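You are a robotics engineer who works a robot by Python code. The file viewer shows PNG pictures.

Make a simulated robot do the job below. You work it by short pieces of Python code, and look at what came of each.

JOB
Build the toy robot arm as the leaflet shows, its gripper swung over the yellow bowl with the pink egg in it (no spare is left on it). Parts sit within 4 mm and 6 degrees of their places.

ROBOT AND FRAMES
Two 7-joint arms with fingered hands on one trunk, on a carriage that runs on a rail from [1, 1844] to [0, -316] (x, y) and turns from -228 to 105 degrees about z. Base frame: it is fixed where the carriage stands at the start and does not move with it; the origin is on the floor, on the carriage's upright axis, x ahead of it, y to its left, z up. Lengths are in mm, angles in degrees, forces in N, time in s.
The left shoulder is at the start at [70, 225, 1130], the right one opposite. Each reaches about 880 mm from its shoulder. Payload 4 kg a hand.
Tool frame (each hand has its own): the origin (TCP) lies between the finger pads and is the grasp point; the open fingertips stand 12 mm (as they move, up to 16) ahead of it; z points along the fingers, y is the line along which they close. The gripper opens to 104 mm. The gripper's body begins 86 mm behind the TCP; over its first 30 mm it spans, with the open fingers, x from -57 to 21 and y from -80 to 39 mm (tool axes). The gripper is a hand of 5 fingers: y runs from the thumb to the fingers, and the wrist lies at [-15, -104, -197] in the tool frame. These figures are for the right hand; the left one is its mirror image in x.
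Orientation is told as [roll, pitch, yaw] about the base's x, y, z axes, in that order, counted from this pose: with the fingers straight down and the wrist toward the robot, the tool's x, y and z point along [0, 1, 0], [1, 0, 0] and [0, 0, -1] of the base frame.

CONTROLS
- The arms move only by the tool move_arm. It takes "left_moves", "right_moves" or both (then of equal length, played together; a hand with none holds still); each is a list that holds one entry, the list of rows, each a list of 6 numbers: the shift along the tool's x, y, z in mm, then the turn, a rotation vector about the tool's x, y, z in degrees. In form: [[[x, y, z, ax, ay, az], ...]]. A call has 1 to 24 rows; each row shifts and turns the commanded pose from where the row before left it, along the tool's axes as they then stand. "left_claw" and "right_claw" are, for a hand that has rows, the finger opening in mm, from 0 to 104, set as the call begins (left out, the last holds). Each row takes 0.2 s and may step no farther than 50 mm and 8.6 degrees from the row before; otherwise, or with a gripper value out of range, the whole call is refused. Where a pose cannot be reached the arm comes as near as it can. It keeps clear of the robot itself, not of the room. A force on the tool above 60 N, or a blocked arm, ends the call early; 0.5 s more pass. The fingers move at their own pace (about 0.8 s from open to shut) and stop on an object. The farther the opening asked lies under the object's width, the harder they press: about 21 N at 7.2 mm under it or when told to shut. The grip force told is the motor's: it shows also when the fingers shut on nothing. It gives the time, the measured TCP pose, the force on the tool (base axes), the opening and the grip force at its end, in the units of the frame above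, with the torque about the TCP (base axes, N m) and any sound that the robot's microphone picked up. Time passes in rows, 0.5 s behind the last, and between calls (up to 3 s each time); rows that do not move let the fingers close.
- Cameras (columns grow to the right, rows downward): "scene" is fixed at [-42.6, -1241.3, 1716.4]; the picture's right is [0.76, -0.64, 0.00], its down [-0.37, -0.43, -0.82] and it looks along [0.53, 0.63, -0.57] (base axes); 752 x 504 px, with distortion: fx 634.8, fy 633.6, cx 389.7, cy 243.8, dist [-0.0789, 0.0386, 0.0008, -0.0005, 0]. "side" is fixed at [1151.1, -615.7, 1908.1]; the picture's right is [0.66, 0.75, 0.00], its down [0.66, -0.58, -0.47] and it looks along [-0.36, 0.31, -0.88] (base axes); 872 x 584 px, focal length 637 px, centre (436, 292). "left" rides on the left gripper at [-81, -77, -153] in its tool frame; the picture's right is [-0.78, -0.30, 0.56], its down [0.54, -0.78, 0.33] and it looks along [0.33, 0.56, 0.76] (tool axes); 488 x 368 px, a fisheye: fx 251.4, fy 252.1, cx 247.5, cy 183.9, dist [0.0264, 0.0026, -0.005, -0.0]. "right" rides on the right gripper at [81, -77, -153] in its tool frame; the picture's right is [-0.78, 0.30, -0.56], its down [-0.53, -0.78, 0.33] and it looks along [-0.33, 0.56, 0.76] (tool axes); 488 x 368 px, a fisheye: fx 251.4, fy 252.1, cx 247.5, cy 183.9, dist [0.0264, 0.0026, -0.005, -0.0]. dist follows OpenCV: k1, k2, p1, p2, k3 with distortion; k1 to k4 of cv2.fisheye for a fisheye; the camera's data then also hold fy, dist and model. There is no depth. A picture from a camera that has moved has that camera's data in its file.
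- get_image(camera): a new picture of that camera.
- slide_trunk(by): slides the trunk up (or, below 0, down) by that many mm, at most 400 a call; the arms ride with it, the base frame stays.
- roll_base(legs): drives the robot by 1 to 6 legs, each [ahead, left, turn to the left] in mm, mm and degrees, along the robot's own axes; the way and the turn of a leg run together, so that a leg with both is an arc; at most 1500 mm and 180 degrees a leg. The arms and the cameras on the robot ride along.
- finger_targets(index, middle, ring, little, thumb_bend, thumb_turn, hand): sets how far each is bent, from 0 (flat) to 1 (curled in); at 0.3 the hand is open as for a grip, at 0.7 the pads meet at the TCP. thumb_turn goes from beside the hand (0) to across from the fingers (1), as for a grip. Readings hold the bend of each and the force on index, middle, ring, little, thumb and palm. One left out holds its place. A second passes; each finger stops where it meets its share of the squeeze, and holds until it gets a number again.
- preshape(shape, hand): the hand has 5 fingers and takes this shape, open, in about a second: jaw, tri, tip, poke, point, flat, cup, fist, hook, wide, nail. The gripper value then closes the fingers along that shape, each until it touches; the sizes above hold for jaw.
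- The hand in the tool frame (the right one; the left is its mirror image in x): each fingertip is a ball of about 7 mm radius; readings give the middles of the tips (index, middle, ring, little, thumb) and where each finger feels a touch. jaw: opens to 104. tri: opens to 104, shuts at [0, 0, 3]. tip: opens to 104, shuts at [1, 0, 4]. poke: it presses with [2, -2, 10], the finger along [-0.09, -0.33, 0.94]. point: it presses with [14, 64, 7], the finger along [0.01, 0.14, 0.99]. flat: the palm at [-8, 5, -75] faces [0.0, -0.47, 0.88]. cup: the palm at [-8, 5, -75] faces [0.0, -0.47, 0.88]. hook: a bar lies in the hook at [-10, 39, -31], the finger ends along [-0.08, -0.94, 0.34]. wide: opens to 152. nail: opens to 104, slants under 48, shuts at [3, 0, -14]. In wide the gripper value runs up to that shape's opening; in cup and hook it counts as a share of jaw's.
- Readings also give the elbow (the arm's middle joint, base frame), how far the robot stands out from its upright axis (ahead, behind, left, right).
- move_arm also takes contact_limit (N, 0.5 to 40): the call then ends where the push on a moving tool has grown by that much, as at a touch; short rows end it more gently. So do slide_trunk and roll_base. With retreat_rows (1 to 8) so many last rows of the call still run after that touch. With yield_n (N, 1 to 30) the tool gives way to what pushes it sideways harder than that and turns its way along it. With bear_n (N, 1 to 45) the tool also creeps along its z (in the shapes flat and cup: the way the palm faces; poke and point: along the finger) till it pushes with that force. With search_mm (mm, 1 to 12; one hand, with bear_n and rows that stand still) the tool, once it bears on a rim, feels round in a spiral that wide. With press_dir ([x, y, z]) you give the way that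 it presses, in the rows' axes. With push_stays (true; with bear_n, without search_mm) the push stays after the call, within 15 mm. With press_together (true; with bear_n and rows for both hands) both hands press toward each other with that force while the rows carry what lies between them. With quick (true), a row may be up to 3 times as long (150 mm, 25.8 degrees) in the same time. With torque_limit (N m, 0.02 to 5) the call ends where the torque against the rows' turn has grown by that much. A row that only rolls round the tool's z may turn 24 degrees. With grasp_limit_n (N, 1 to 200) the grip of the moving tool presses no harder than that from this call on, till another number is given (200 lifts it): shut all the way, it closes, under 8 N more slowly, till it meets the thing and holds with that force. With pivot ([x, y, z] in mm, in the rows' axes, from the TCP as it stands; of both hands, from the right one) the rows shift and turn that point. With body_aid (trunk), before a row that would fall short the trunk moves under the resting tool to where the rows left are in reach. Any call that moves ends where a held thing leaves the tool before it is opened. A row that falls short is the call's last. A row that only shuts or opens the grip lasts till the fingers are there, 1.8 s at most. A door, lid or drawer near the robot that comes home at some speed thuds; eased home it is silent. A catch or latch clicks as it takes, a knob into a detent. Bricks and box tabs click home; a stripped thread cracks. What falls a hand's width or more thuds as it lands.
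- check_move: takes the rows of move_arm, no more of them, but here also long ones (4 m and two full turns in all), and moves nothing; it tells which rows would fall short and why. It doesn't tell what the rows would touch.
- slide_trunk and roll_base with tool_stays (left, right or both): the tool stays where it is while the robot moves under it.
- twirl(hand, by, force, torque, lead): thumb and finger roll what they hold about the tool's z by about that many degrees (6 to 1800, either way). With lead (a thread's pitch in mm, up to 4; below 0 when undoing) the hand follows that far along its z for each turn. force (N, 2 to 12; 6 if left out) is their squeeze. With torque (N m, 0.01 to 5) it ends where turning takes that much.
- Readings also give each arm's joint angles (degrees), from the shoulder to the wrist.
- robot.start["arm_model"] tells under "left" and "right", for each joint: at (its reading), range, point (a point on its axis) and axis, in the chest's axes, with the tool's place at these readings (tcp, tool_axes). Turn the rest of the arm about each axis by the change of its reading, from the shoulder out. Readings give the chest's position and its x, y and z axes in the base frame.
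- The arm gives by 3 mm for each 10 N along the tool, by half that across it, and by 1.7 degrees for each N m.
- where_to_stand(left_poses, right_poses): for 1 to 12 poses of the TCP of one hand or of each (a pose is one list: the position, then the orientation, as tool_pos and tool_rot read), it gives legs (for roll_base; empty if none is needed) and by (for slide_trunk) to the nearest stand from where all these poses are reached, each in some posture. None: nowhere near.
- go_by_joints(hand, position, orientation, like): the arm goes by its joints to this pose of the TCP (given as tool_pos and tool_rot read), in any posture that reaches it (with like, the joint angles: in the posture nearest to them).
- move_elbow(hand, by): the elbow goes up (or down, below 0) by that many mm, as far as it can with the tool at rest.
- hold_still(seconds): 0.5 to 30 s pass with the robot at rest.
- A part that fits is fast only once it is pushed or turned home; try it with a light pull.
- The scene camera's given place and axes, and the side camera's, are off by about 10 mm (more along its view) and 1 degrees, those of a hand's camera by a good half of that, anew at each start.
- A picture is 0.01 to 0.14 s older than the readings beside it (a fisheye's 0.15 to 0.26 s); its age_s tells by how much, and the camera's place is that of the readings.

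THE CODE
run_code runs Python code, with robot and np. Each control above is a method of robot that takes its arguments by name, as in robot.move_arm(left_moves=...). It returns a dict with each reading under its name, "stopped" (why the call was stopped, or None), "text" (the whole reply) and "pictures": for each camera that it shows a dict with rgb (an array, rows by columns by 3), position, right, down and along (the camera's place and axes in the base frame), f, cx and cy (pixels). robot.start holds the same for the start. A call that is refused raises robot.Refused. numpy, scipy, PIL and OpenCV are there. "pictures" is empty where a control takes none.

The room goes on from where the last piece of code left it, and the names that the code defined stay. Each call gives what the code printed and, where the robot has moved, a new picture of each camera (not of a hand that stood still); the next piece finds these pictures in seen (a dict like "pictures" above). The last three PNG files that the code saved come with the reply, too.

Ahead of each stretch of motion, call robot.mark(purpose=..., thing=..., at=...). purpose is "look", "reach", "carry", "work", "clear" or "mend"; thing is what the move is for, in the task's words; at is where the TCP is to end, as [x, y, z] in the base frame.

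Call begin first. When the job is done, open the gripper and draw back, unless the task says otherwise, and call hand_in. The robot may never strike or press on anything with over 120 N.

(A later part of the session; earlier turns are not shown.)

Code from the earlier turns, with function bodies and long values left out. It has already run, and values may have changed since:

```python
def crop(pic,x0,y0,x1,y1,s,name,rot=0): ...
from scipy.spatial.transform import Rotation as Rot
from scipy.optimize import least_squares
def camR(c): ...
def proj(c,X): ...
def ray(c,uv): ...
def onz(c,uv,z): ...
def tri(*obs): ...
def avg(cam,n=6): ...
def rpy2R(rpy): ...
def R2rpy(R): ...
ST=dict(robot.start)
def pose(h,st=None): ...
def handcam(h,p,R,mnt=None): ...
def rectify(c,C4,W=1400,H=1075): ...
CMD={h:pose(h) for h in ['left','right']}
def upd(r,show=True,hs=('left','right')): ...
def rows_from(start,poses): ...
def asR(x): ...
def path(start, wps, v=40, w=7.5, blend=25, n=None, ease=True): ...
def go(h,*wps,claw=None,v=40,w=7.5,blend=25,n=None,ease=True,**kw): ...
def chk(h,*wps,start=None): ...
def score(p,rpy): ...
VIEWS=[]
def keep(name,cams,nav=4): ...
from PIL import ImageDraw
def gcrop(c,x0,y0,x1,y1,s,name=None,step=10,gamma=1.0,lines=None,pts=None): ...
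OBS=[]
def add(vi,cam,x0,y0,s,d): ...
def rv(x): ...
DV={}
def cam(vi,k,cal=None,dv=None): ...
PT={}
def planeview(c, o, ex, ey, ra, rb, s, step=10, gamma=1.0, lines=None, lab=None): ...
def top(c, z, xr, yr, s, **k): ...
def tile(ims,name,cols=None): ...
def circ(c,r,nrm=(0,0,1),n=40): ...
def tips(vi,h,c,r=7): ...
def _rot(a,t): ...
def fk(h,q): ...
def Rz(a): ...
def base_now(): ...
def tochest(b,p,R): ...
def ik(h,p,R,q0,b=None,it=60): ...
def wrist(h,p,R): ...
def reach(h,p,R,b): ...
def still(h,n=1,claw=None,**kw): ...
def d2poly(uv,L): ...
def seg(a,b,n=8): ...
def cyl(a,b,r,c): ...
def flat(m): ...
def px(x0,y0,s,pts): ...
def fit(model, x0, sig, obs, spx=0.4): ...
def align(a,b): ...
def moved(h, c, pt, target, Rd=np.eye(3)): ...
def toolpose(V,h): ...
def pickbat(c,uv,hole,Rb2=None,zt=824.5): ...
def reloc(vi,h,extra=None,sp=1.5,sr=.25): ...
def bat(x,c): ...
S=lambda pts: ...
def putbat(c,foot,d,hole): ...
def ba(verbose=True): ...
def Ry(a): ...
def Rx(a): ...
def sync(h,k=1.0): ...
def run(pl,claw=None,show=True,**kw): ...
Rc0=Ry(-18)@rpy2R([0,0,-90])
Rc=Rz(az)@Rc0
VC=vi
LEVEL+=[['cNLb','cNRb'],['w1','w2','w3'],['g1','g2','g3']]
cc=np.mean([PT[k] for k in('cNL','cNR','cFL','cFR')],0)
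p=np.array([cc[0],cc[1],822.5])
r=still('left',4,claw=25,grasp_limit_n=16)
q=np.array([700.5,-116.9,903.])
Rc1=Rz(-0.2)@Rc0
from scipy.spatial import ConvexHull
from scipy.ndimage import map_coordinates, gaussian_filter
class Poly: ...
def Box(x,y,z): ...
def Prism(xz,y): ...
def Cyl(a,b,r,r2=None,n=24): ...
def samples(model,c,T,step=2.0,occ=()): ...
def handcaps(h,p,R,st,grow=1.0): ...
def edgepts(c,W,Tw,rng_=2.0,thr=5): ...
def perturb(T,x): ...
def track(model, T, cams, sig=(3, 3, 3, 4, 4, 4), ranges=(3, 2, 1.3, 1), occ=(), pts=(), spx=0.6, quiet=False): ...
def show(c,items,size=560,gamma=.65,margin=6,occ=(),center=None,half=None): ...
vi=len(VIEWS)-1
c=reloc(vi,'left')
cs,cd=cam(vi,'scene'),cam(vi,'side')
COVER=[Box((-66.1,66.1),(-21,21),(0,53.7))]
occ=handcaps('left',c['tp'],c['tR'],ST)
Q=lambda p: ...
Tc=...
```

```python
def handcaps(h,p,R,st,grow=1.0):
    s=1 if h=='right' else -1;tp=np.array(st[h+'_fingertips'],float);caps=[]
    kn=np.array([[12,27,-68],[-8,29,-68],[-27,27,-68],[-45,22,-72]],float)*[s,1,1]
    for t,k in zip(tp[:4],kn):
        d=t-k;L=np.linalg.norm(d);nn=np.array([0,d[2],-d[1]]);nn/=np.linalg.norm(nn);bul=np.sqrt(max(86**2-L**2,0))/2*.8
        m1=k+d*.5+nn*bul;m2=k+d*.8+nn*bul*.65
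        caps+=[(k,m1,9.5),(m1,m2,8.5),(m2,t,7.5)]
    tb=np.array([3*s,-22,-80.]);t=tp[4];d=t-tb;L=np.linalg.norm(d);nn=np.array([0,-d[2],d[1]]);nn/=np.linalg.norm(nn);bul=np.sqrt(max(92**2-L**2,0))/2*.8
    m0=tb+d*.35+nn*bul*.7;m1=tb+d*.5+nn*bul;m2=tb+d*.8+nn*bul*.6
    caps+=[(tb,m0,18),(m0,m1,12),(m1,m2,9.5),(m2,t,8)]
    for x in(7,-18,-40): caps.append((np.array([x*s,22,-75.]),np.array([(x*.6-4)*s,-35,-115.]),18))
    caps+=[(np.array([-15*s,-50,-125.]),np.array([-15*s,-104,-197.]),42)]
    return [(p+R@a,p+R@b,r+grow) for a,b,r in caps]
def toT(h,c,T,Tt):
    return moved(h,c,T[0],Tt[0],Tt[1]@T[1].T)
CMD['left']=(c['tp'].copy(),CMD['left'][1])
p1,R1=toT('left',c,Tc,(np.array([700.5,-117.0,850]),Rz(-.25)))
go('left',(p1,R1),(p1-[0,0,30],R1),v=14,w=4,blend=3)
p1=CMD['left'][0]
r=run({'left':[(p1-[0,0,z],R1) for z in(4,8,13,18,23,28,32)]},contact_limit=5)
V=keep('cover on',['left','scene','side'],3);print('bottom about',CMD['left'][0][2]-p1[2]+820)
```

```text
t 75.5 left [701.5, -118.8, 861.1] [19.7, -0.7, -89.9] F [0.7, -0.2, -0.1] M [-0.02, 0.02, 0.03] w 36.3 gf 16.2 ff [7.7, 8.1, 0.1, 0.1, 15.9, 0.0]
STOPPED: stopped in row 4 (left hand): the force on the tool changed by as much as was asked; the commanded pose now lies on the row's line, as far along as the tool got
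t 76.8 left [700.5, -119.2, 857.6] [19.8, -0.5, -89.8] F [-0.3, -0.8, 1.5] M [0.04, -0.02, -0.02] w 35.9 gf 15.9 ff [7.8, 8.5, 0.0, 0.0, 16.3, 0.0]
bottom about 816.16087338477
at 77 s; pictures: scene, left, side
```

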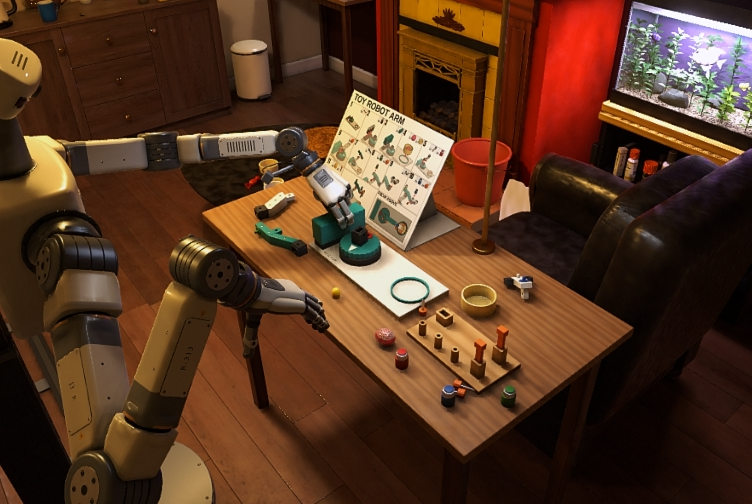

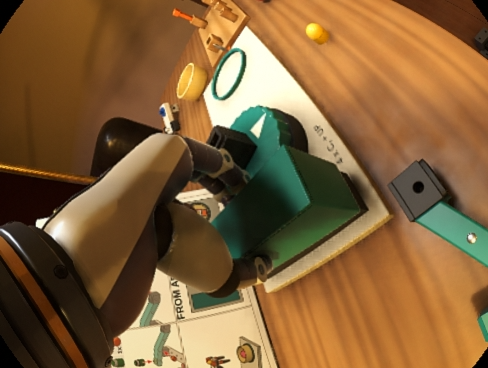

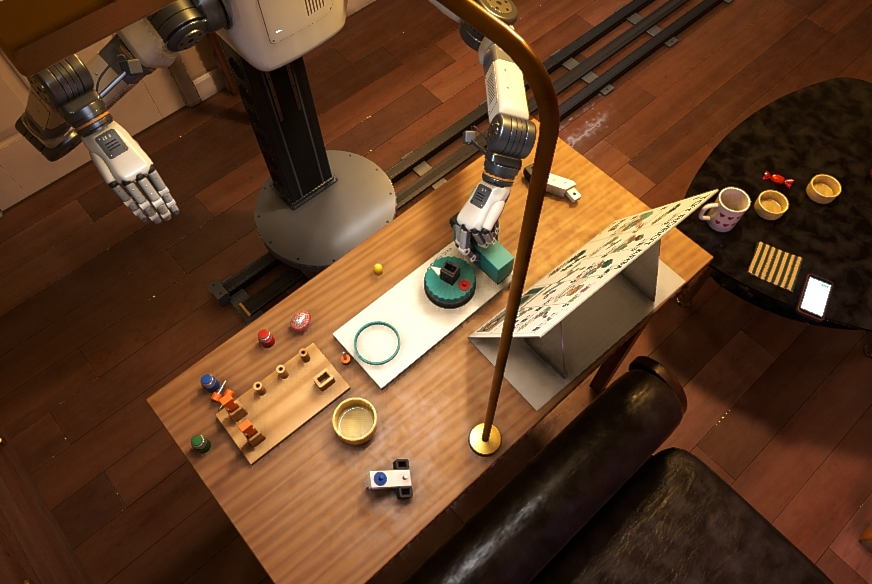

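```python
HOLD=[Box((-62.7,62.7),(-17.7,17.7),(0,21))];TH=(np.array([700.5,-117.0,793.7]),Rz(-.25))
PLATE=[Box((-75,75),(-180,180),(-16,0))];pc=np.mean([PT[k] for k in('pNL','pNR','pFL','pFR')],0);TP=(pc,Rz(-.15));print(pc)
# the holder and the plate as the edge fit finds them in the early pictures
for v in(1,2): track(HOLD,TH,[cam(v,'left')],sig=(3,3,.3,.1,.1,2),ranges=(2,1.3,1))
TH2=track(HOLD,TH,[cam(0,'scene'),cam(0,'side'),cam(0,'left'),cam(0,'right'),cam(1,'left'),cam(2,'left')],sig=(3,3,2,.1,.1,2),ranges=(2,1.3,1))
vi=len(VIEWS)-1
add(vi,'left',0,0,1,dict(gS=(418.5,187.5),g1=(472,238),pNR=(246,27),pNL=(388,215.5),pFL=(266.5,292)))
c=reloc(vi,'left');cs,cd=cam(vi,'scene'),cam(vi,'side');occ=handcaps('left',c['tp'],c['tR'],ST)
Tc=track(COVER,(np.array([700.5,-117,815.]),Rz(-.25)),[c,cs,cd],occ=occ)
print(Tc[0],Rot.from_matrix(Tc[1]).as_euler('xyz',degrees=True))
tile([show(k,[(COVER,Tc),(HOLD,TH,(255,255,0))],occ=occ,size=640) for k in(c,cs,cd)],'a.png',2)
```

```text
[ 700.75 -267.03  793.62]
track [-0.46 -0.2   1.14 -0.07  0.04  0.47] +- [0.2  0.17 0.52 0.2  0.13 0.11] n [205] median px 0.13
track [-0.79 -0.22  1.54  0.01  0.03  0.29] +- [0.22 0.1  0.61 0.1  0.11 0.12] n [153] median px 0.20
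track [-0.17 -0.37  0.07 -0.02  0.05  0.39] +- [0.1  0.06 0.16 0.1  0.11 0.08] n [96, 152, 80, 75, 203, 151] median px 0.25
reloc [ 0.58 -0.78 -1.85 -0.01  0.13 -0.23] res px [-0.3 -0.2 -1.2  0.5  0.2 -0.3  1.9 -1.3  0.2  1.1]
track [ 1.22 -1.96 -1.59  0.59 -0.54 -1.82] +- [0.13 0.11 0.18 0.15 0.13 0.11] n [158, 119, 119] median px 0.16
[ 701.72 -118.96  813.41] [ 0.6  -0.53 -2.07]
at 77 s; pictures: a.png
```

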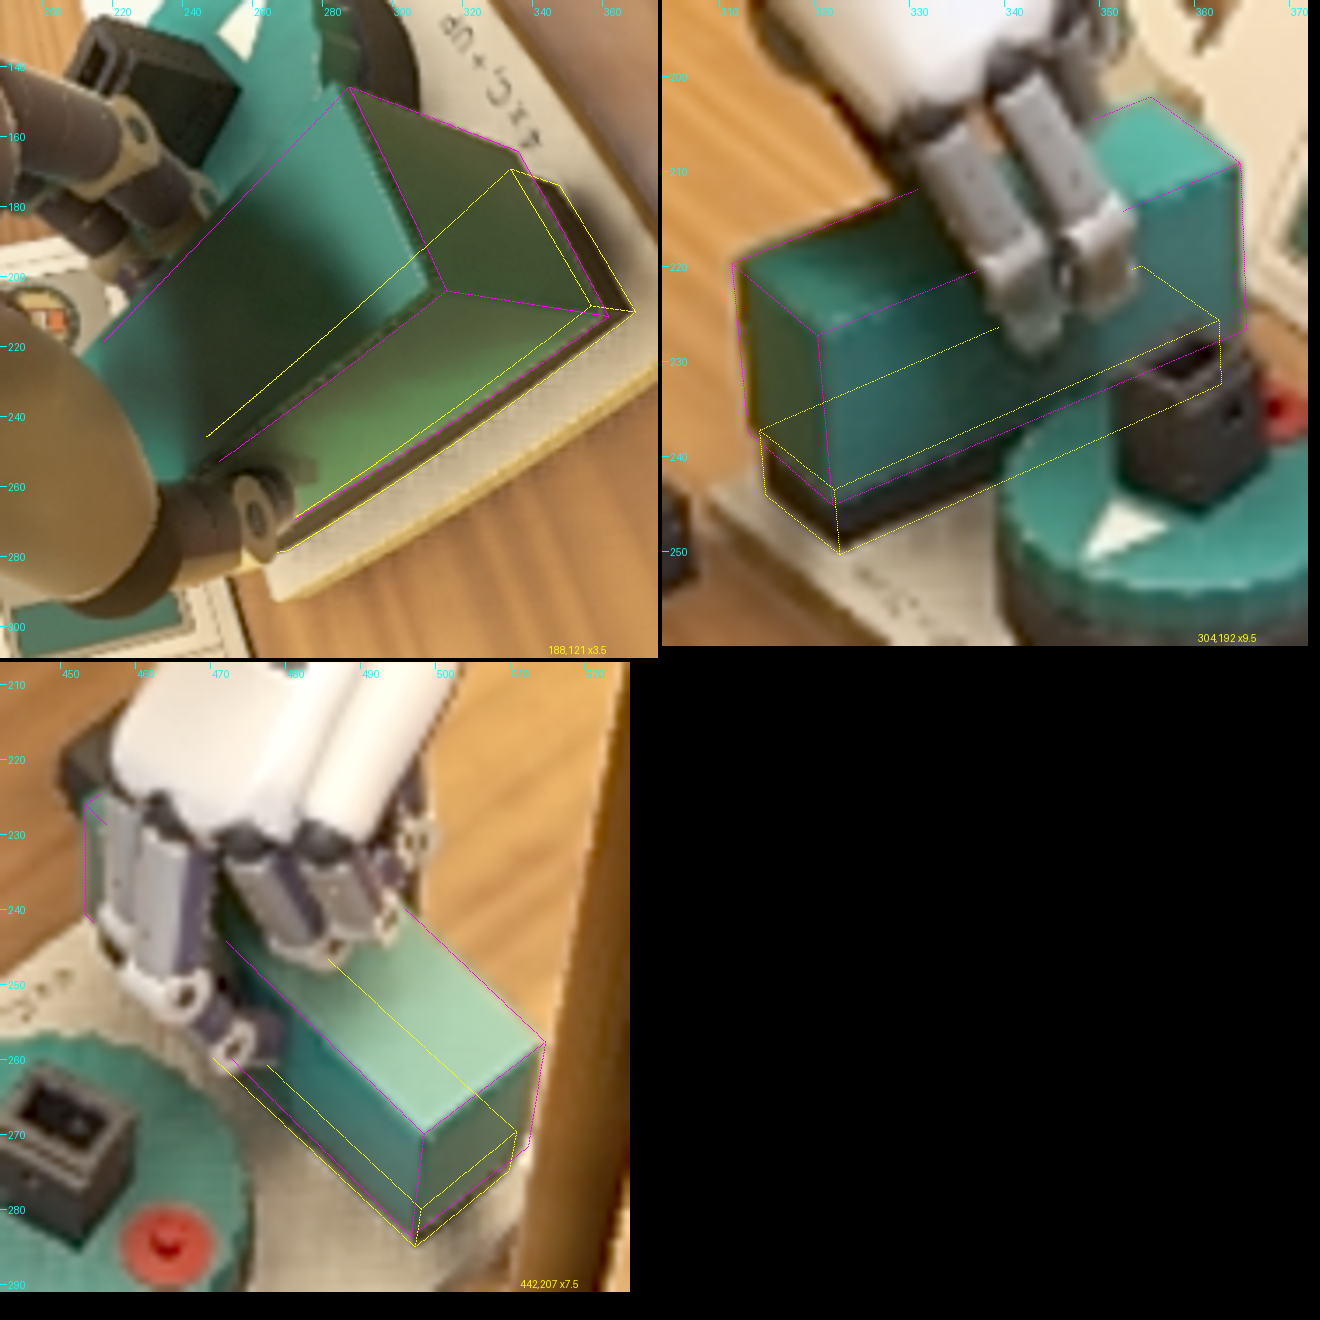

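```python
def xf(model,T): return [Poly(B.V@T[1].T+T[0]) for B in model]
I3=(np.zeros(3),np.eye(3))
def reloc2(vi,h,static,block=(),occ=None,sp=1.5,sr=.25,ranges=(3,1.6,1),extra_occ=()):
    vi=vi%len(VIEWS);ob=[o for o in OBS if o[0]==vi and o[1]==h and o[2] in PT]
    X0=np.array([PT[o[2]] for o in ob]).reshape(-1,3);uv0=np.array([o[3:] for o in ob]).reshape(-1,2);e=DV.get((vi,h),np.zeros(6))
    for rg in ranges:
        c=cam(vi,h,None,{(vi,h):e});oc=handcaps(h,c['tp'],c['tR'],VIEWS[vi]['st'],3)+list(extra_occ)
        X,Tn,_=samples(static,c,I3,3,oc);k=np.ones(len(X),bool)
        for B in block: k&=~B.hit(c['position'],X,-1.5)
        X,Tn=X[k],Tn[k];q,nn,ok,w=edgepts(c,X,Tn,rg);X,q,nn,w=X[ok],q[ok],nn[ok],w[ok]
        def f(e):
            c=cam(vi,h,None,{(vi,h):e});r=[e/np.array([sp]*3+[sr]*3),((proj(c,X)-q)*nn).sum(1)*w/1.0]
            if len(X0): r.append((proj(c,X0)-uv0).ravel()/.5)
            return np.concatenate(r)
        s=least_squares(f,e,loss='cauchy',f_scale=1.0 if rg<2 else 2);e=s.x
    DV[(vi,h)]=e;print('reloc2',e,'n',len(X),'median px %.2f'%np.median(np.abs(s.fun[6:6+len(X)])));return cam(vi,h)
def inhand(c,T): return c['tR'].T@(T[0]-c['tp']),c['tR'].T@T[1]
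def fromhand(c,G): return c['tp']+c['tR']@G[0],c['tR']@G[1]
def pr(T,name=''): print(name,T[0],Rot.from_matrix(T[1]).as_euler('xyz',degrees=True))
TH=TH2;pr(TH,'holder')
TP=track(PLATE,TP,[cam(0,'scene'),cam(0,'side'),cam(0,'left'),cam(0,'right'),cam(2,'left'),cam(4,'left'),cam(13,'left')],sig=(3,3,2,.1,.1,2),ranges=(2,1.3,1));pr(TP,'plate')
cprev=cam(vi-1,'left');G=inhand(cprev,(np.array([698.96,-115.14,859.2]),Rot.from_euler('xyz',[.81,1.61,-.79],degrees=True).as_matrix()))
OBS[:]=[o for o in OBS if not(o[0]==vi and o[2] in('pNL','pFL'))]
c=reloc2(vi,'left',xf(PLATE,TP)+xf(HOLD,TH),xf(COVER,fromhand(c,G)));occ=handcaps('left',c['tp'],c['tR'],ST)
pr(fromhand(c,G),'predicted')
Tc=track(COVER,fromhand(c,G),[c,cs,cd],occ=occ,sig=(1.5,1.5,1.5,2,2,2));pr(Tc,'cover')
tile([show(k,[(COVER,Tc),(HOLD,TH,(255,255,0))],occ=occ,size=640) for k in(c,cs,cd)],'a.png',2)
```

```text
holder [ 700.33 -117.37  793.77] [-0.02  0.05  0.14]
track [ 0.02  0.03  0.61 -0.12 -0.06  0.11] +- [0.03 0.05 0.08 0.04 0.06 0.02] n [315, 476, 247, 249, 188, 362, 493] median px 0.26
plate [ 700.77 -267.01  794.23] [-0.12 -0.06 -0.04]
reloc2 [-0.01 -0.45 -0.34  0.24  0.05  0.04] n 328 median px 0.23
predicted [ 700.46 -119.01  815.51] [ 0.26 -0.09 -0.04]
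track [ 0.28  0.98 -0.28  2.19  1.   -1.78] +- [0.15 0.1  0.19 0.14 0.12 0.11] n [173, 117, 111] median px 0.23
cover [ 700.74 -118.03  815.23] [ 2.43  0.95 -1.81]
at 77 s; pictures: a.png
```

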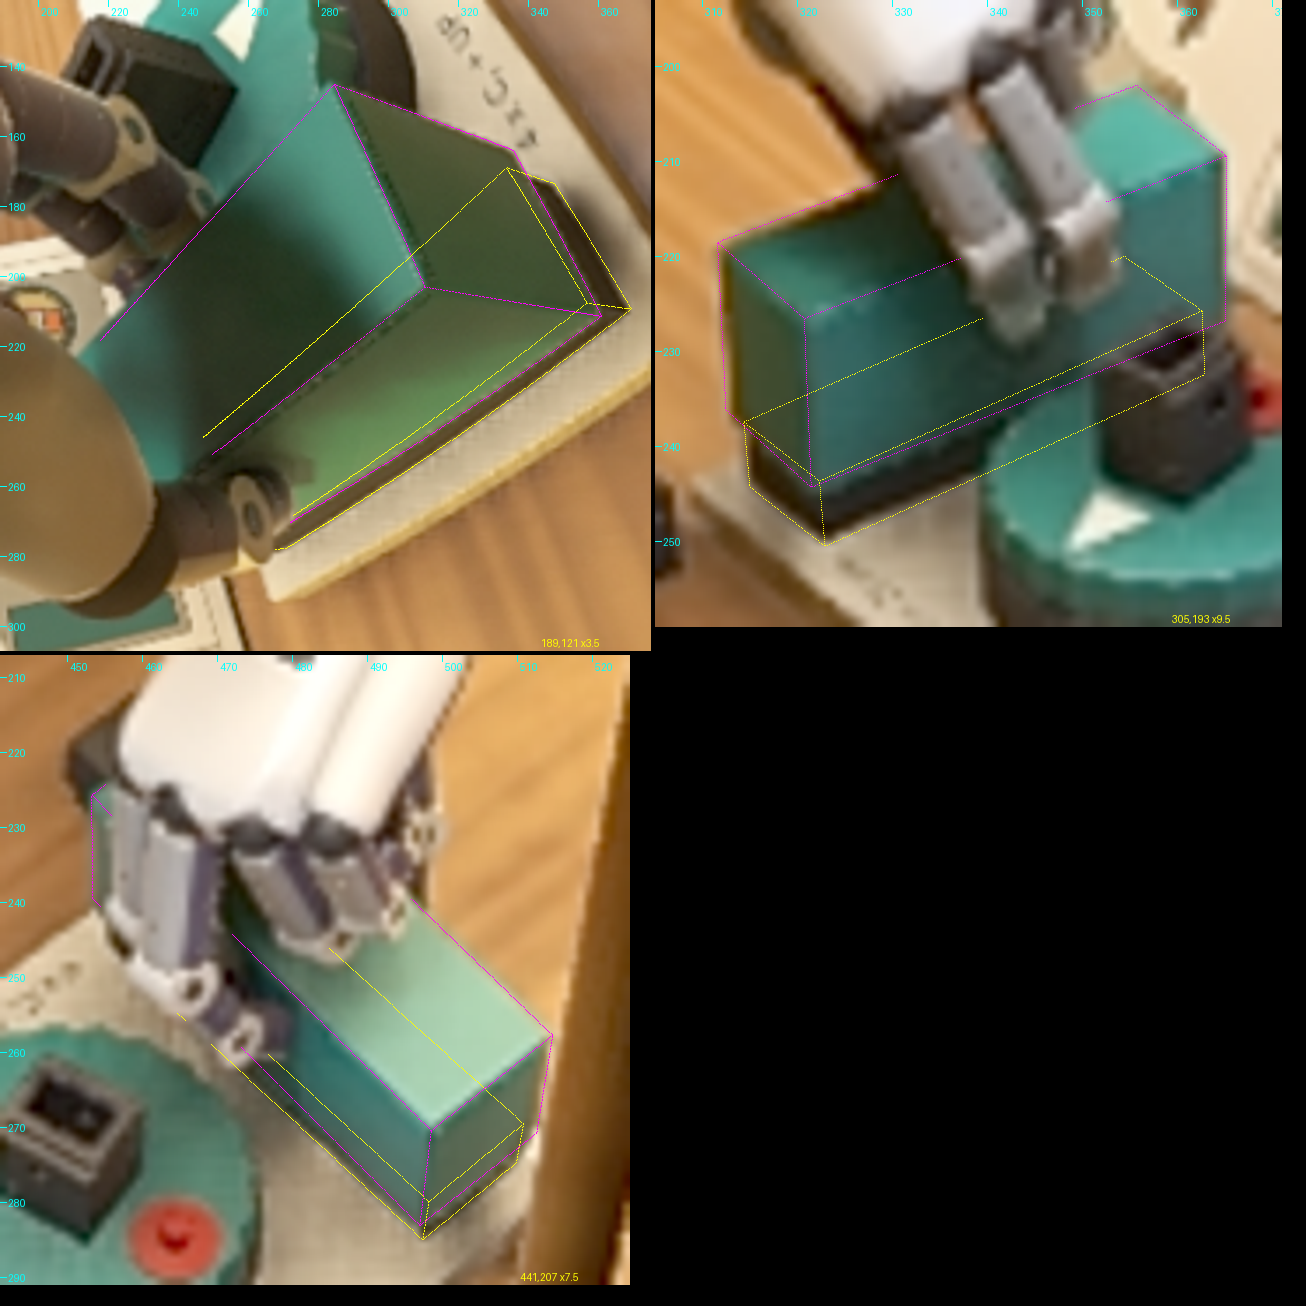

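```python
STATIC=xf(PLATE,TP)+xf(HOLD,TH)
CMD['left']=(c['tp'].copy(),CMD['left'][1]);G=inhand(c,Tc)
Tt=(np.array([700.4,-117.3,818.5]),Rz(0.0))
p1,R1=toT('left',c,Tc,Tt)
run({'left':[(CMD['left'][0]+[0,0,2],CMD['left'][1]),(p1,R1)]})
V=keep('cover on 2',['left','scene','side'],3);vi=len(VIEWS)-1
DV[(vi,'left')]=np.r_[p1-cam(vi,'left')['tp'],0,0,0]
c=reloc2(vi,'left',STATIC,xf(COVER,Tt));cs,cd=cam(vi,'scene'),cam(vi,'side');occ=handcaps('left',c['tp'],c['tR'],ST);print(c['tp']-p1)
Tc=track(COVER,fromhand(c,G),[c,cs,cd],occ=occ,sig=(1.5,1.5,1.5,2,2,2));pr(Tc,'cover')
tile([show(k,[(COVER,Tc),(HOLD,TH,(255,255,0))],occ=occ,size=500) for k in(c,cs,cd)],'a.png')
```

```text
t 77.8 left [699.2, -117.7, 858.4] [20.6, -3.0, -88.0] F [-0.2, 1.5, -1.6] M [0.04, -0.02, -0.06] w 34.8 gf 16.2 ff [7.0, 7.6, 0.0, 0.0, 15.6, 0.1]
reloc2 [-0.42  1.    0.78  0.21 -0.04  0.21] n 326 median px 0.24
[-1.15  1.36 -0.86]
track [ 1.08  0.07 -1.23 -0.77 -1.63  0.57] +- [0.15 0.11 0.19 0.16 0.12 0.12] n [163, 119, 111] median px 0.25
cover [ 700.34 -115.98  816.41] [-0.93 -1.64  0.78]
at 78 s; pictures: scene, left, side, a.png
```

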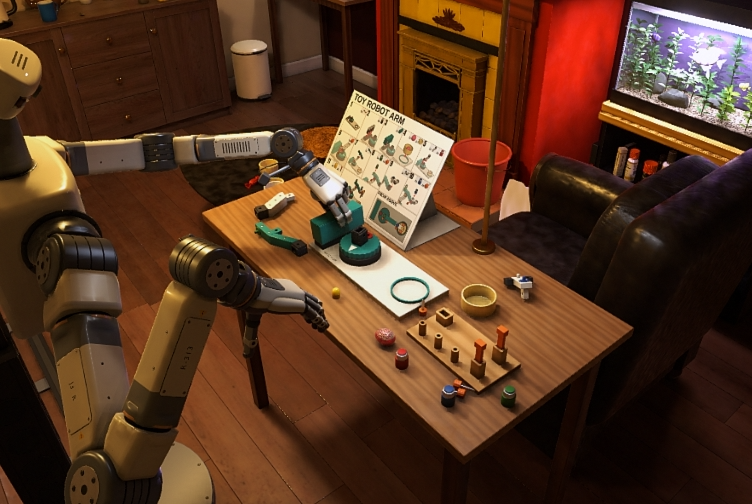

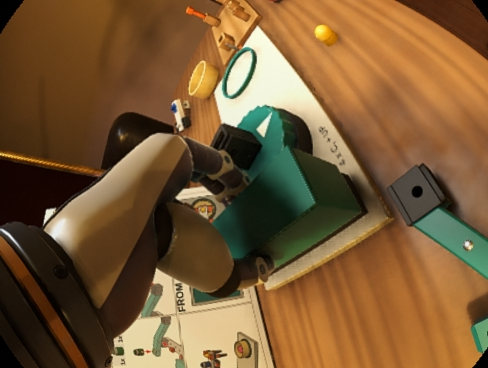

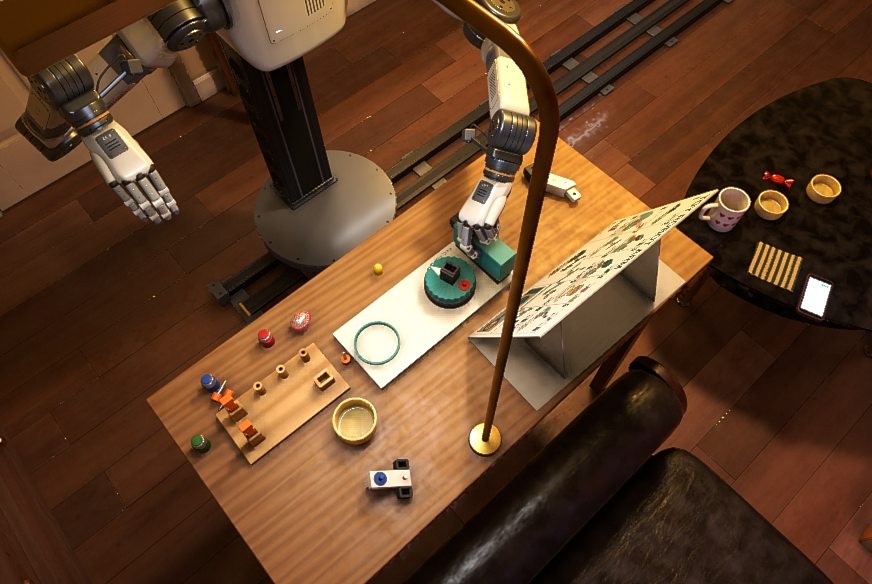

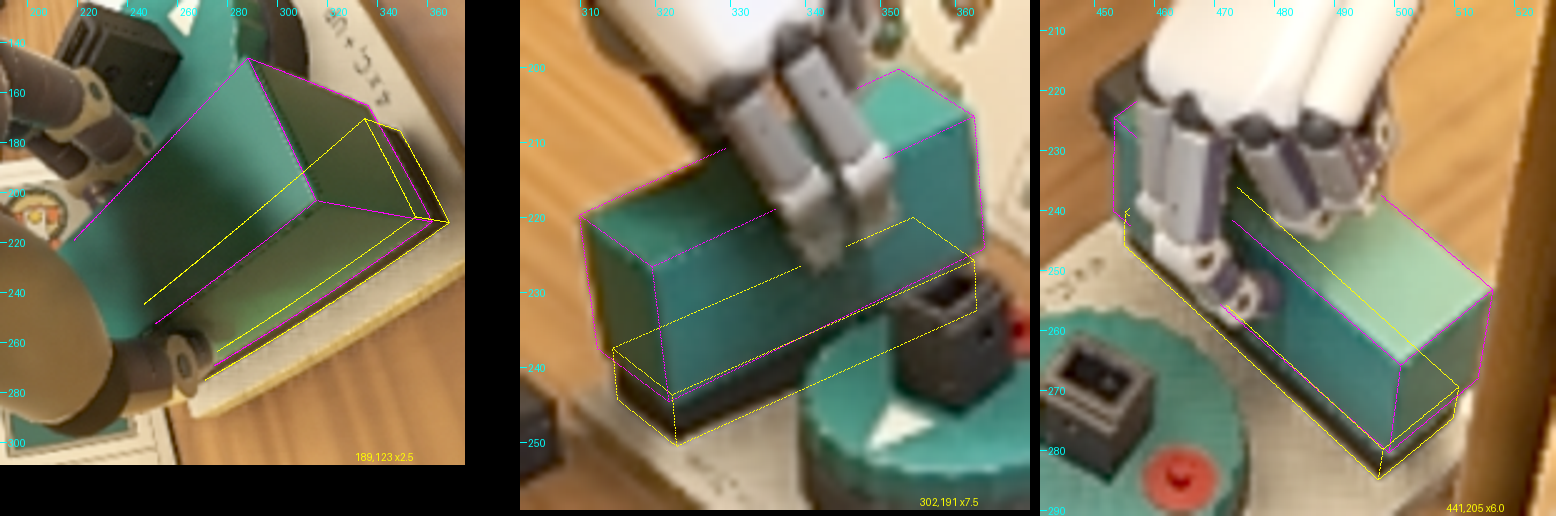

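```python
CMD['left']=(c['tp'].copy(),CMD['left'][1])
p1,R1=toT('left',c,Tc,(np.array([700.4,-117.3,817.5]),Rz(0.0)))
r=run({'left':[(p1,R1)]*2+[(p1-[0,0,z],R1) for z in(3,6,10,15,20,25,29)]},contact_limit=5)
print('bottom about',CMD['left'][0][2]-p1[2]+817.5)
```

```text
STOPPED: stopped in row 6 (left hand): the force on the tool changed by as much as was asked; the commanded pose now lies on the row's line, as far along as the tool got
t 79.5 left [700.7, -118.6, 857.5] [19.1, -2.4, -88.4] F [0.4, 0.2, 0.5] M [0.02, -0.03, 0.0] w 35.0 gf 16.0 ff [8.3, 7.9, 0.0, 0.0, 16.1, 0.0]
bottom about 814.4834276359594
at 80 s; pictures: scene, side
```

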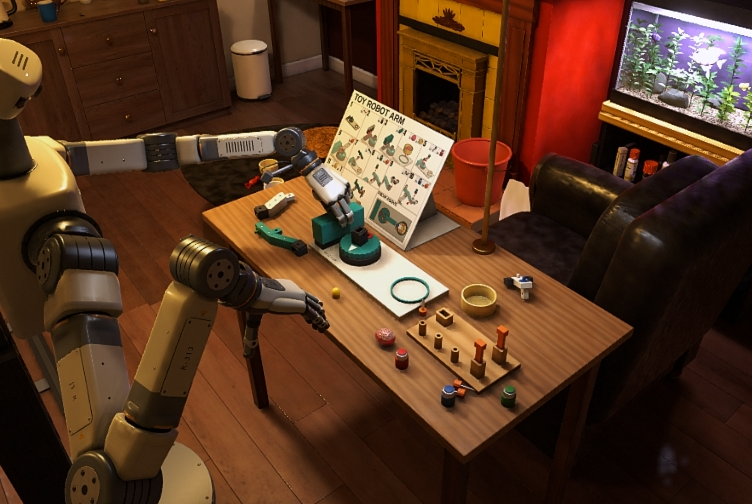

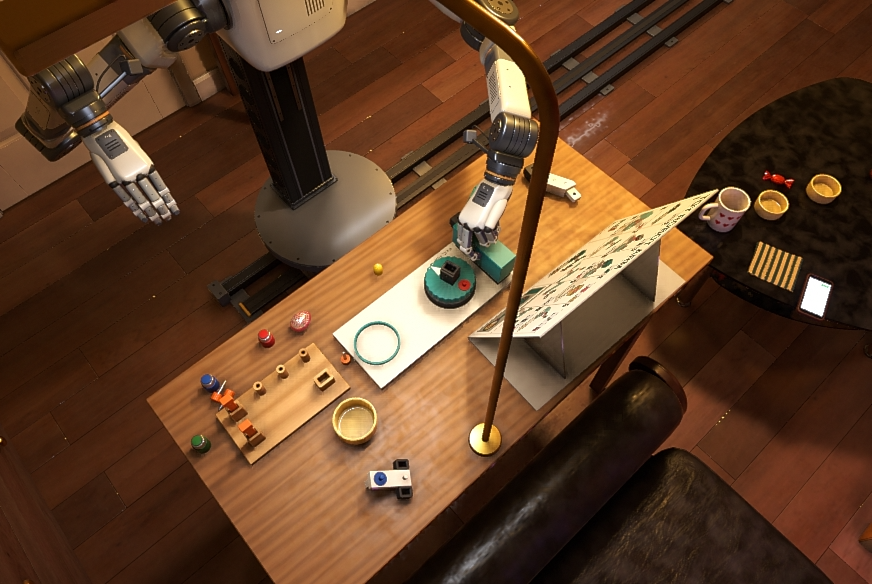

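```python
def look(h,name,static=None,block=(),others=('scene','side'),n=3):
    V=keep(name,[h,*others],n);vi=len(VIEWS)-1
    DV[(vi,h)]=np.r_[(CMD[h][0]-cam(vi,h)['tp'])*.6,0,0,0]
    c=reloc2(vi,h,static or STATIC,block);print('seen-cmd',c['tp']-CMD[h][0])
    return [c]+[cam(vi,k) for k in others]
G=inhand(c,Tc)
cams=look('left','cover on 3',block=xf(COVER,Tc));c=cams[0];occ=handcaps('left',c['tp'],c['tR'],ST)
Tc=track(COVER,fromhand(c,G),cams,occ=occ,sig=(1.5,1.5,1.5,2,2,2));pr(Tc,'cover')
tile([gcrop(c,320,150,400,240,8,gamma=.6),gcrop(c,250,230,330,310,8,gamma=.6)],'a.png')
tile([show(k,[(COVER,Tc)],occ=occ,size=600) for k in cams[1:]],'b.png')
```

```text
reloc2 [-0.17 -0.17  0.57  0.37  0.    0.14] n 322 median px 0.22
seen-cmd [ 0.37 -0.22  0.92]
track [-0.55 -1.16 -1.3  -1.28  0.71  1.21] +- [0.13 0.1  0.18 0.15 0.13 0.12] n [152, 119, 127] median px 0.16
cover [ 700.31 -118.79  814.11] [-1.41  0.6   1.42]
at 80 s; pictures: a.png, b.png
```

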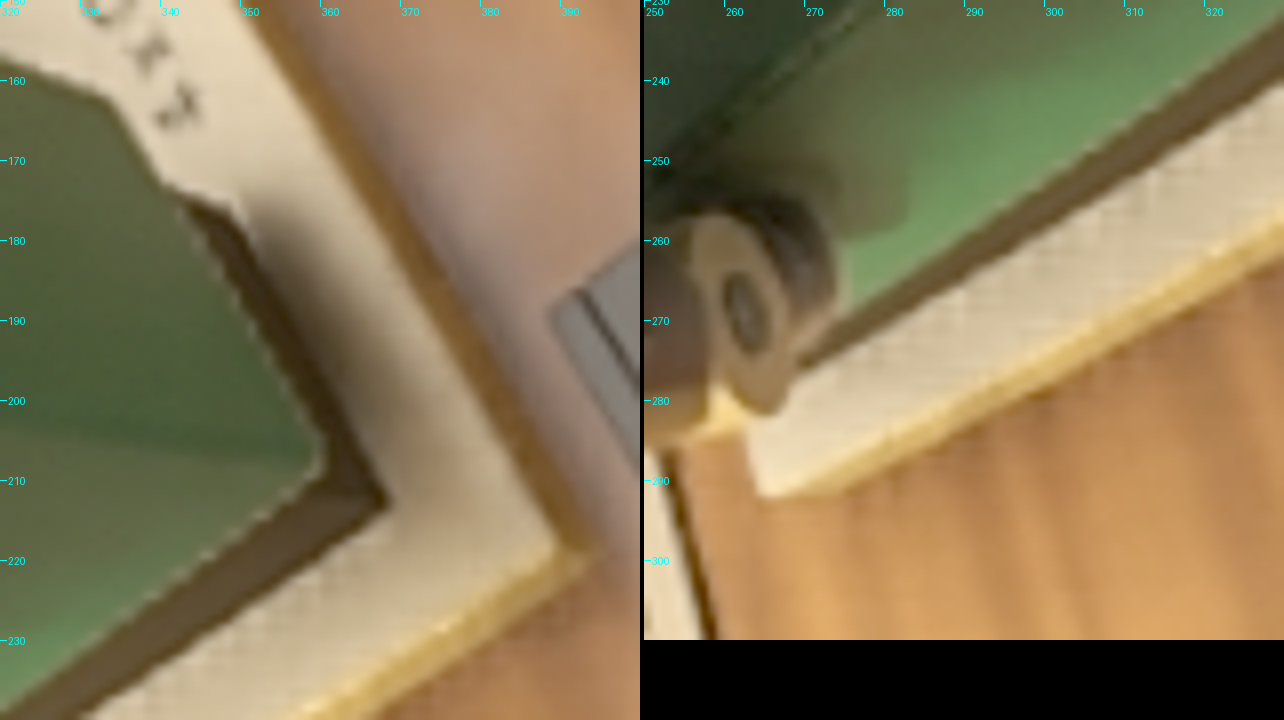

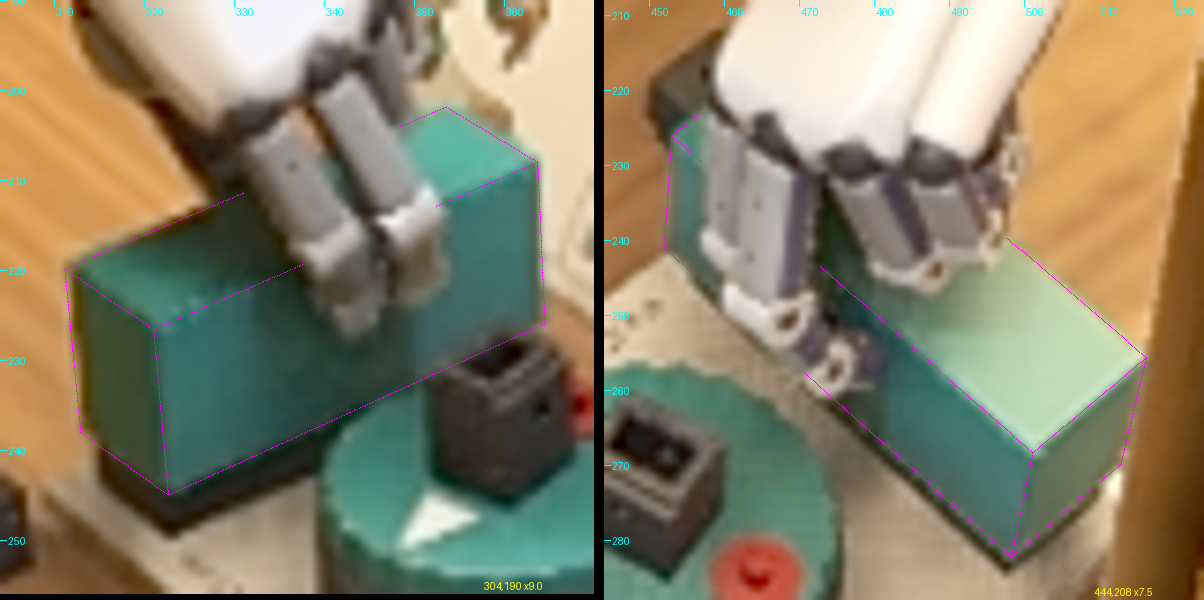

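```python
CMD['left']=(c['tp'].copy(),CMD['left'][1]);G=inhand(c,Tc)
Tt=(np.array([700.4,-117.3,820.0]),Rz(0.0))
p1,R1=toT('left',c,Tc,Tt)
run({'left':[(CMD['left'][0]+[0,0,3],CMD['left'][1]),(p1,R1)]})
cams=look('left','cover on 4',block=xf(COVER,Tt));c=cams[0];occ=handcaps('left',c['tp'],c['tR'],ST)
Tc=track(COVER,fromhand(c,G),cams,occ=occ,sig=(1.5,1.5,1.5,2,2,2));pr(Tc,'cover')
tile([show(k,[(COVER,Tc)],occ=occ,size=450) for k in cams],'a.png')
```

```text
t 80.3 left [702.2, -118.4, 862.9] [19.8, -1.0, -89.9] F [-0.2, 0.3, 0.8] M [0.0, 0.01, 0.03] w 35.0 gf 15.9 ff [8.2, 7.8, 0.0, 0.1, 15.9, 0.0]
reloc2 [-2.58 -0.47  0.11 -0.16  0.58  0.85] n 321 median px 0.20
seen-cmd [-0.94 -0.84 -0.55]
track [ 0.56  0.52  0.83  1.01 -0.46  0.33] +- [0.14 0.11 0.19 0.15 0.12 0.12] n [154, 114, 118] median px 0.23
cover [ 699.53 -118.03  820.27] [0.48 0.15 0.98]
at 80 s; pictures: scene, left, side, a.png
```

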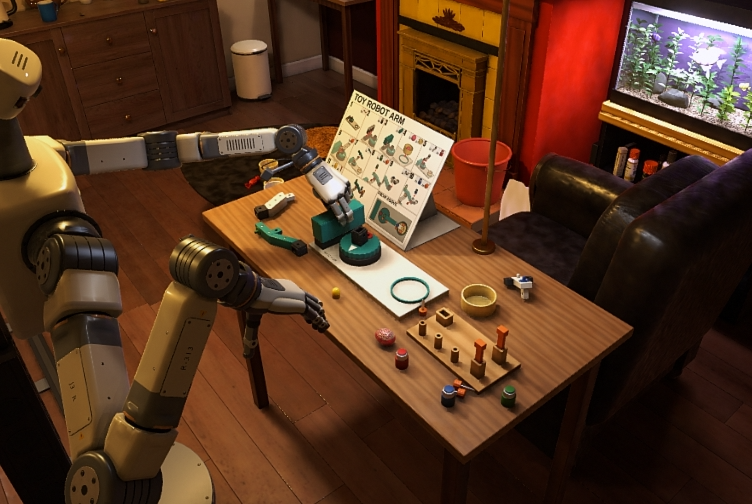

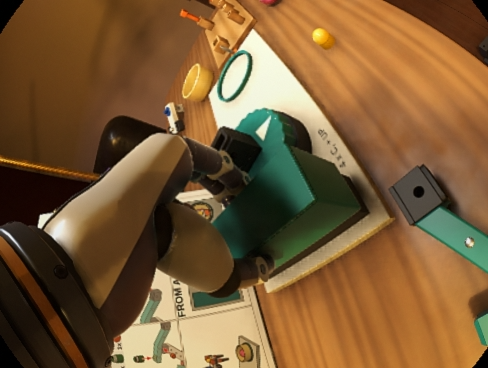

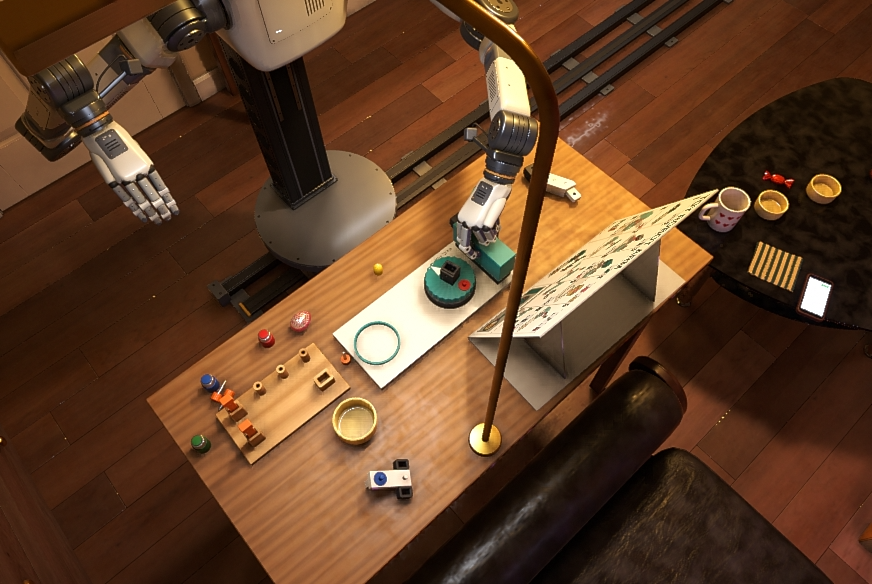

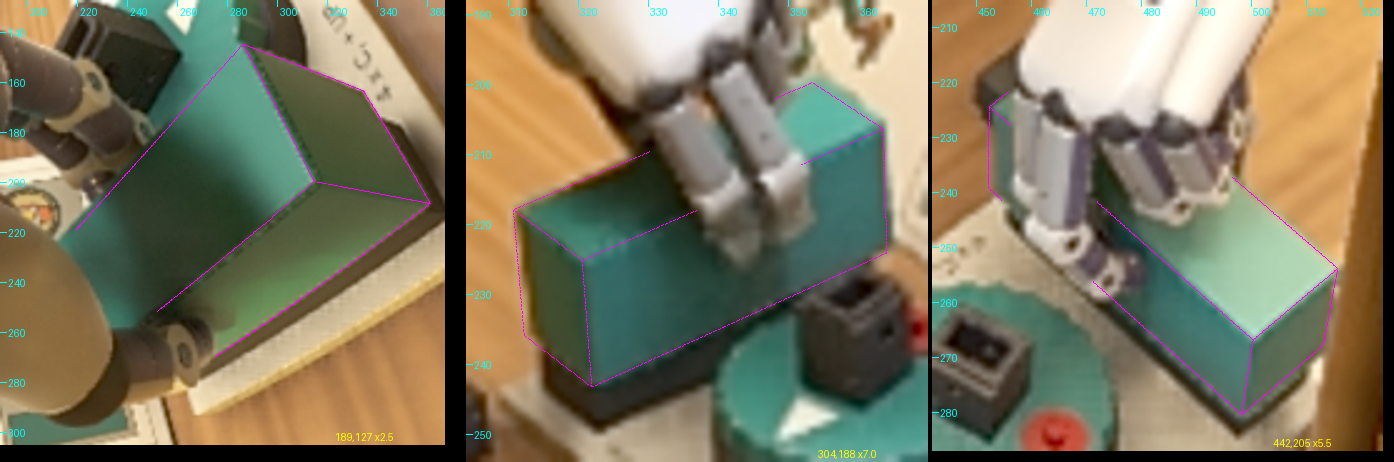

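```python
def reloc2(vi,h,static,block=(),sp=1.5,sr=.22,ranges=(3,1.6,1),extra_occ=(),starts=5,r0=None):
    vi=vi%len(VIEWS);ob=[o for o in OBS if o[0]==vi and o[1]==h and o[2] in PT]
    X0=np.array([PT[o[2]] for o in ob]).reshape(-1,3);uv0=np.array([o[3:] for o in ob]).reshape(-1,2);e0=DV.get((vi,h),np.zeros(6)).copy()
    e0[3:]=0 if r0 is None else r0
    c=cam(vi,h,None,{(vi,h):e0});oc=handcaps(h,c['tp'],c['tR'],VIEWS[vi]['st'],4)+list(extra_occ)
    XA,TA,_=samples(static,c,I3,3,oc);k=np.ones(len(XA),bool)
    for B in block: k&=~B.hit(c['position'],XA,-1.5)
    XA,TA=XA[k],TA[k];rs=np.random.default_rng(1);out=[];_f=None
    for i in range(starts):
        e=e0+(0 if i==0 else np.r_[rs.normal(0,1.2,3),0,0,0])
        for rg in ranges:
            c=cam(vi,h,None,{(vi,h):e})
            if _f: c['_f']=_f
            q,nn,ok,w=edgepts(c,XA,TA,rg);_f=c['_f'];X,q,nn,w=XA[ok],q[ok],nn[ok],w[ok]
            def f(x):
                c=cam(vi,h,None,{(vi,h):x});r=[((proj(c,X)-q)*nn).sum(1)*w/1.0]
                if len(X0): r.append((proj(c,X0)-uv0).ravel()/.5)
                r=np.concatenate(r);s_=1.0 if rg<2 else 2;r=np.sign(r)*s_*np.sqrt(np.log1p((r/s_)**2))
                return np.r_[(x-e0)/np.array([sp]*3+[sr]*3),r]
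            s=least_squares(f,e,max_nfev=8);e=s.x
        res=np.abs(((proj(cam(vi,h,None,{(vi,h):e}),X)-q)*nn).sum(1));out.append(((w*np.exp(-(res/.5)**2)).sum()-(s.fun[:6]**2).sum(),e))
    out.sort(key=lambda t:-t[0]);DV[(vi,h)]=out[0][1];print('reloc2',out[0][1],'n',len(XA),'scores',[round(t[0]) for t in out]);return cam(vi,h)
vi=len(VIEWS)-1;DV[(vi,'left')]=np.r_[(CMD['left'][0]-cam(vi,'left',None,{})['tp'])*.6,0,0,0]
c=reloc2(vi,'left',STATIC,xf(COVER,Tt),starts=8);print(c['tp']-CMD['left'][0]);cams[0]=c
Tc=track(COVER,fromhand(c,G),cams,occ=occ,sig=(1.5,1.5,1.5,2,2,2));pr(Tc,'cover')
pr(track(COVER,Tc,cams[:1],occ=occ,sig=(1.5,1.5,1.5,2,2,2)),'hand only');pr(track(COVER,Tc,cams[1:],occ=occ,sig=(1.5,1.5,1.5,2,2,2)),'fixed only')
show(c,[(STATIC,I3,(255,0,0)),(COVER,Tc)],size=1100,center=np.array([660,-170,794]),half=140).save('a.png')
```

```text
reloc2 [-2.82 -0.5   0.24 -0.14  0.24  0.8 ] n 346 scores [178, 178, 177, 177, 177, 166, 165, 161]
[-1.18 -0.87 -0.42]
track [ 0.57  0.47  0.7   0.99 -0.4   0.34] +- [0.15 0.12 0.2  0.16 0.12 0.13] n [154, 115, 116] median px 0.25
cover [ 699.57 -118.08  820.27] [ 0.49 -0.14  0.94]
track [-1.18  1.47  4.42 -0.25 -0.84 -0.14] +- [0.19 0.17 0.35 0.17 0.14 0.13] n [190] median px 0.15
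hand only [ 698.39 -116.61  824.69] [ 0.22 -0.97  0.81]
track [ 2.71 -1.58  0.46 -2.04 -1.38 -1.27] +- [0.37 0.39 0.35 0.45 0.33 0.29] n [118, 122] median px 0.19
fixed only [ 702.28 -119.66  820.74] [-1.56 -1.51 -0.29]
at 80 s; pictures: a.png
```

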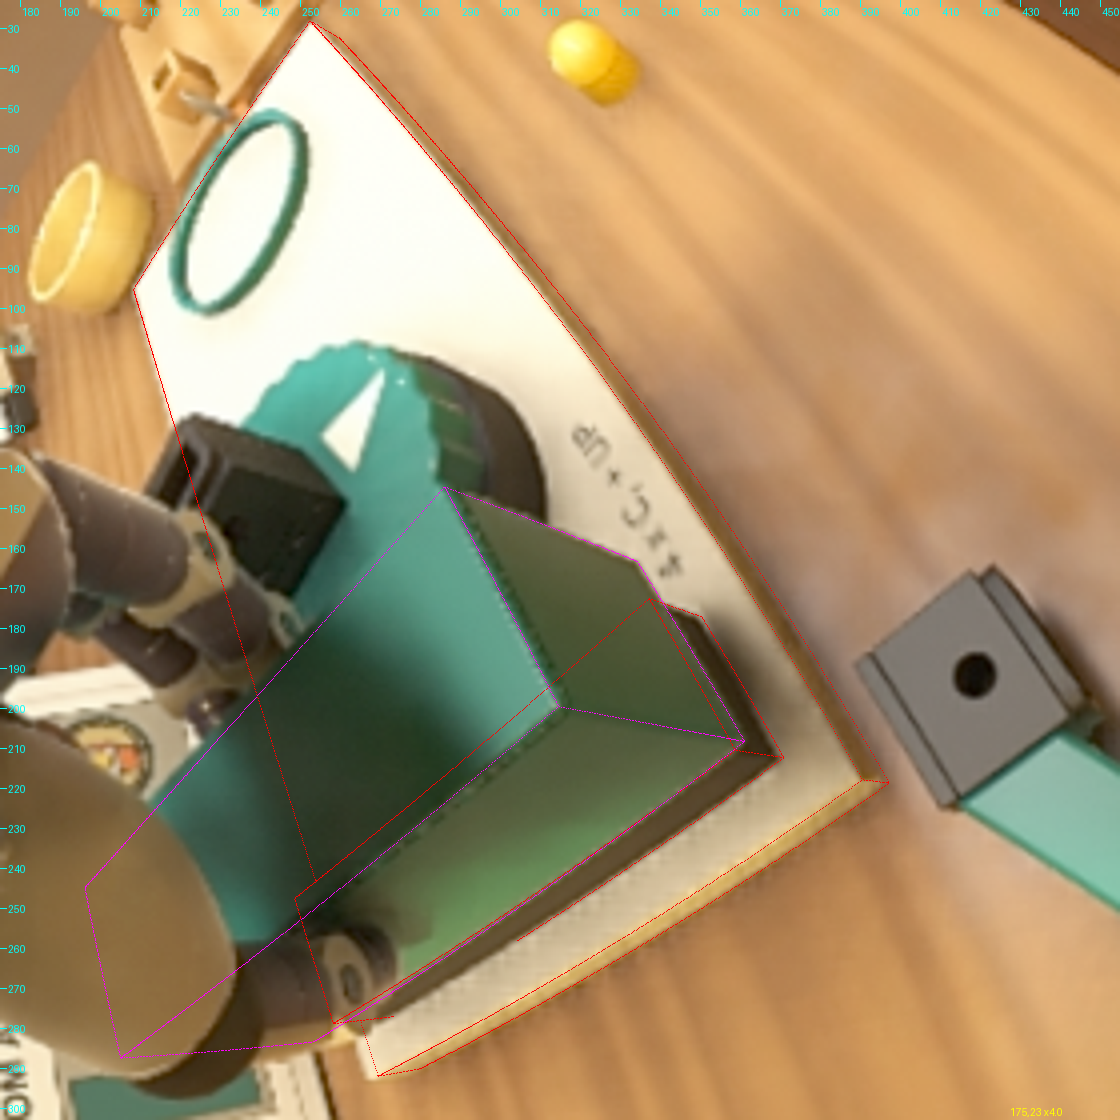

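```python
for v in(0,9,len(VIEWS)-5,len(VIEWS)-4,len(VIEWS)-3,len(VIEWS)-2,len(VIEWS)-1):
    cs_=[cam(v,k) for k in('scene','side') if k in VIEWS[v]]
    pr(track(PLATE,TP,cs_,sig=(3,3,.05,.02,.02,2),ranges=(1.5,1,1),quiet=True),VIEWS[v]['name'])
def diffim(a,b): return dict(rgb=np.clip(128+2*(a['rgb'].astype(int)-b['rgb'].astype(int)),0,255).astype(np.uint8))
tile([gcrop(diffim(VIEWS[-1]['side'],VIEWS[0]['side']),320,210,530,400,3.2,step=0),gcrop(diffim(VIEWS[-1]['scene'],VIEWS[0]['scene']),290,190,470,330,3.7,step=0)],'a.png')
```

```text
start [ 700.77 -267.22  793.93] [ 0.2  -0.06 -0.16]
B3 above [ 700.37 -268.19  794.23] [-0.12 -0.06 -0.25]
cover over [ 700.75 -266.95  793.86] [ 0.24 -0.06 -0.15]
cover on [ 700.73 -267.34  793.76] [ 0.13 -0.06 -0.14]
cover on 2 [ 700.74 -266.93  793.74] [ 0.2  -0.06 -0.15]
cover on 3 [ 700.71 -267.54  793.7 ] [ 0.04 -0.06 -0.12]
cover on 4 [ 700.73 -267.51  793.73] [ 0.07 -0.06 -0.14]
at 80 s; pictures: a.png
```

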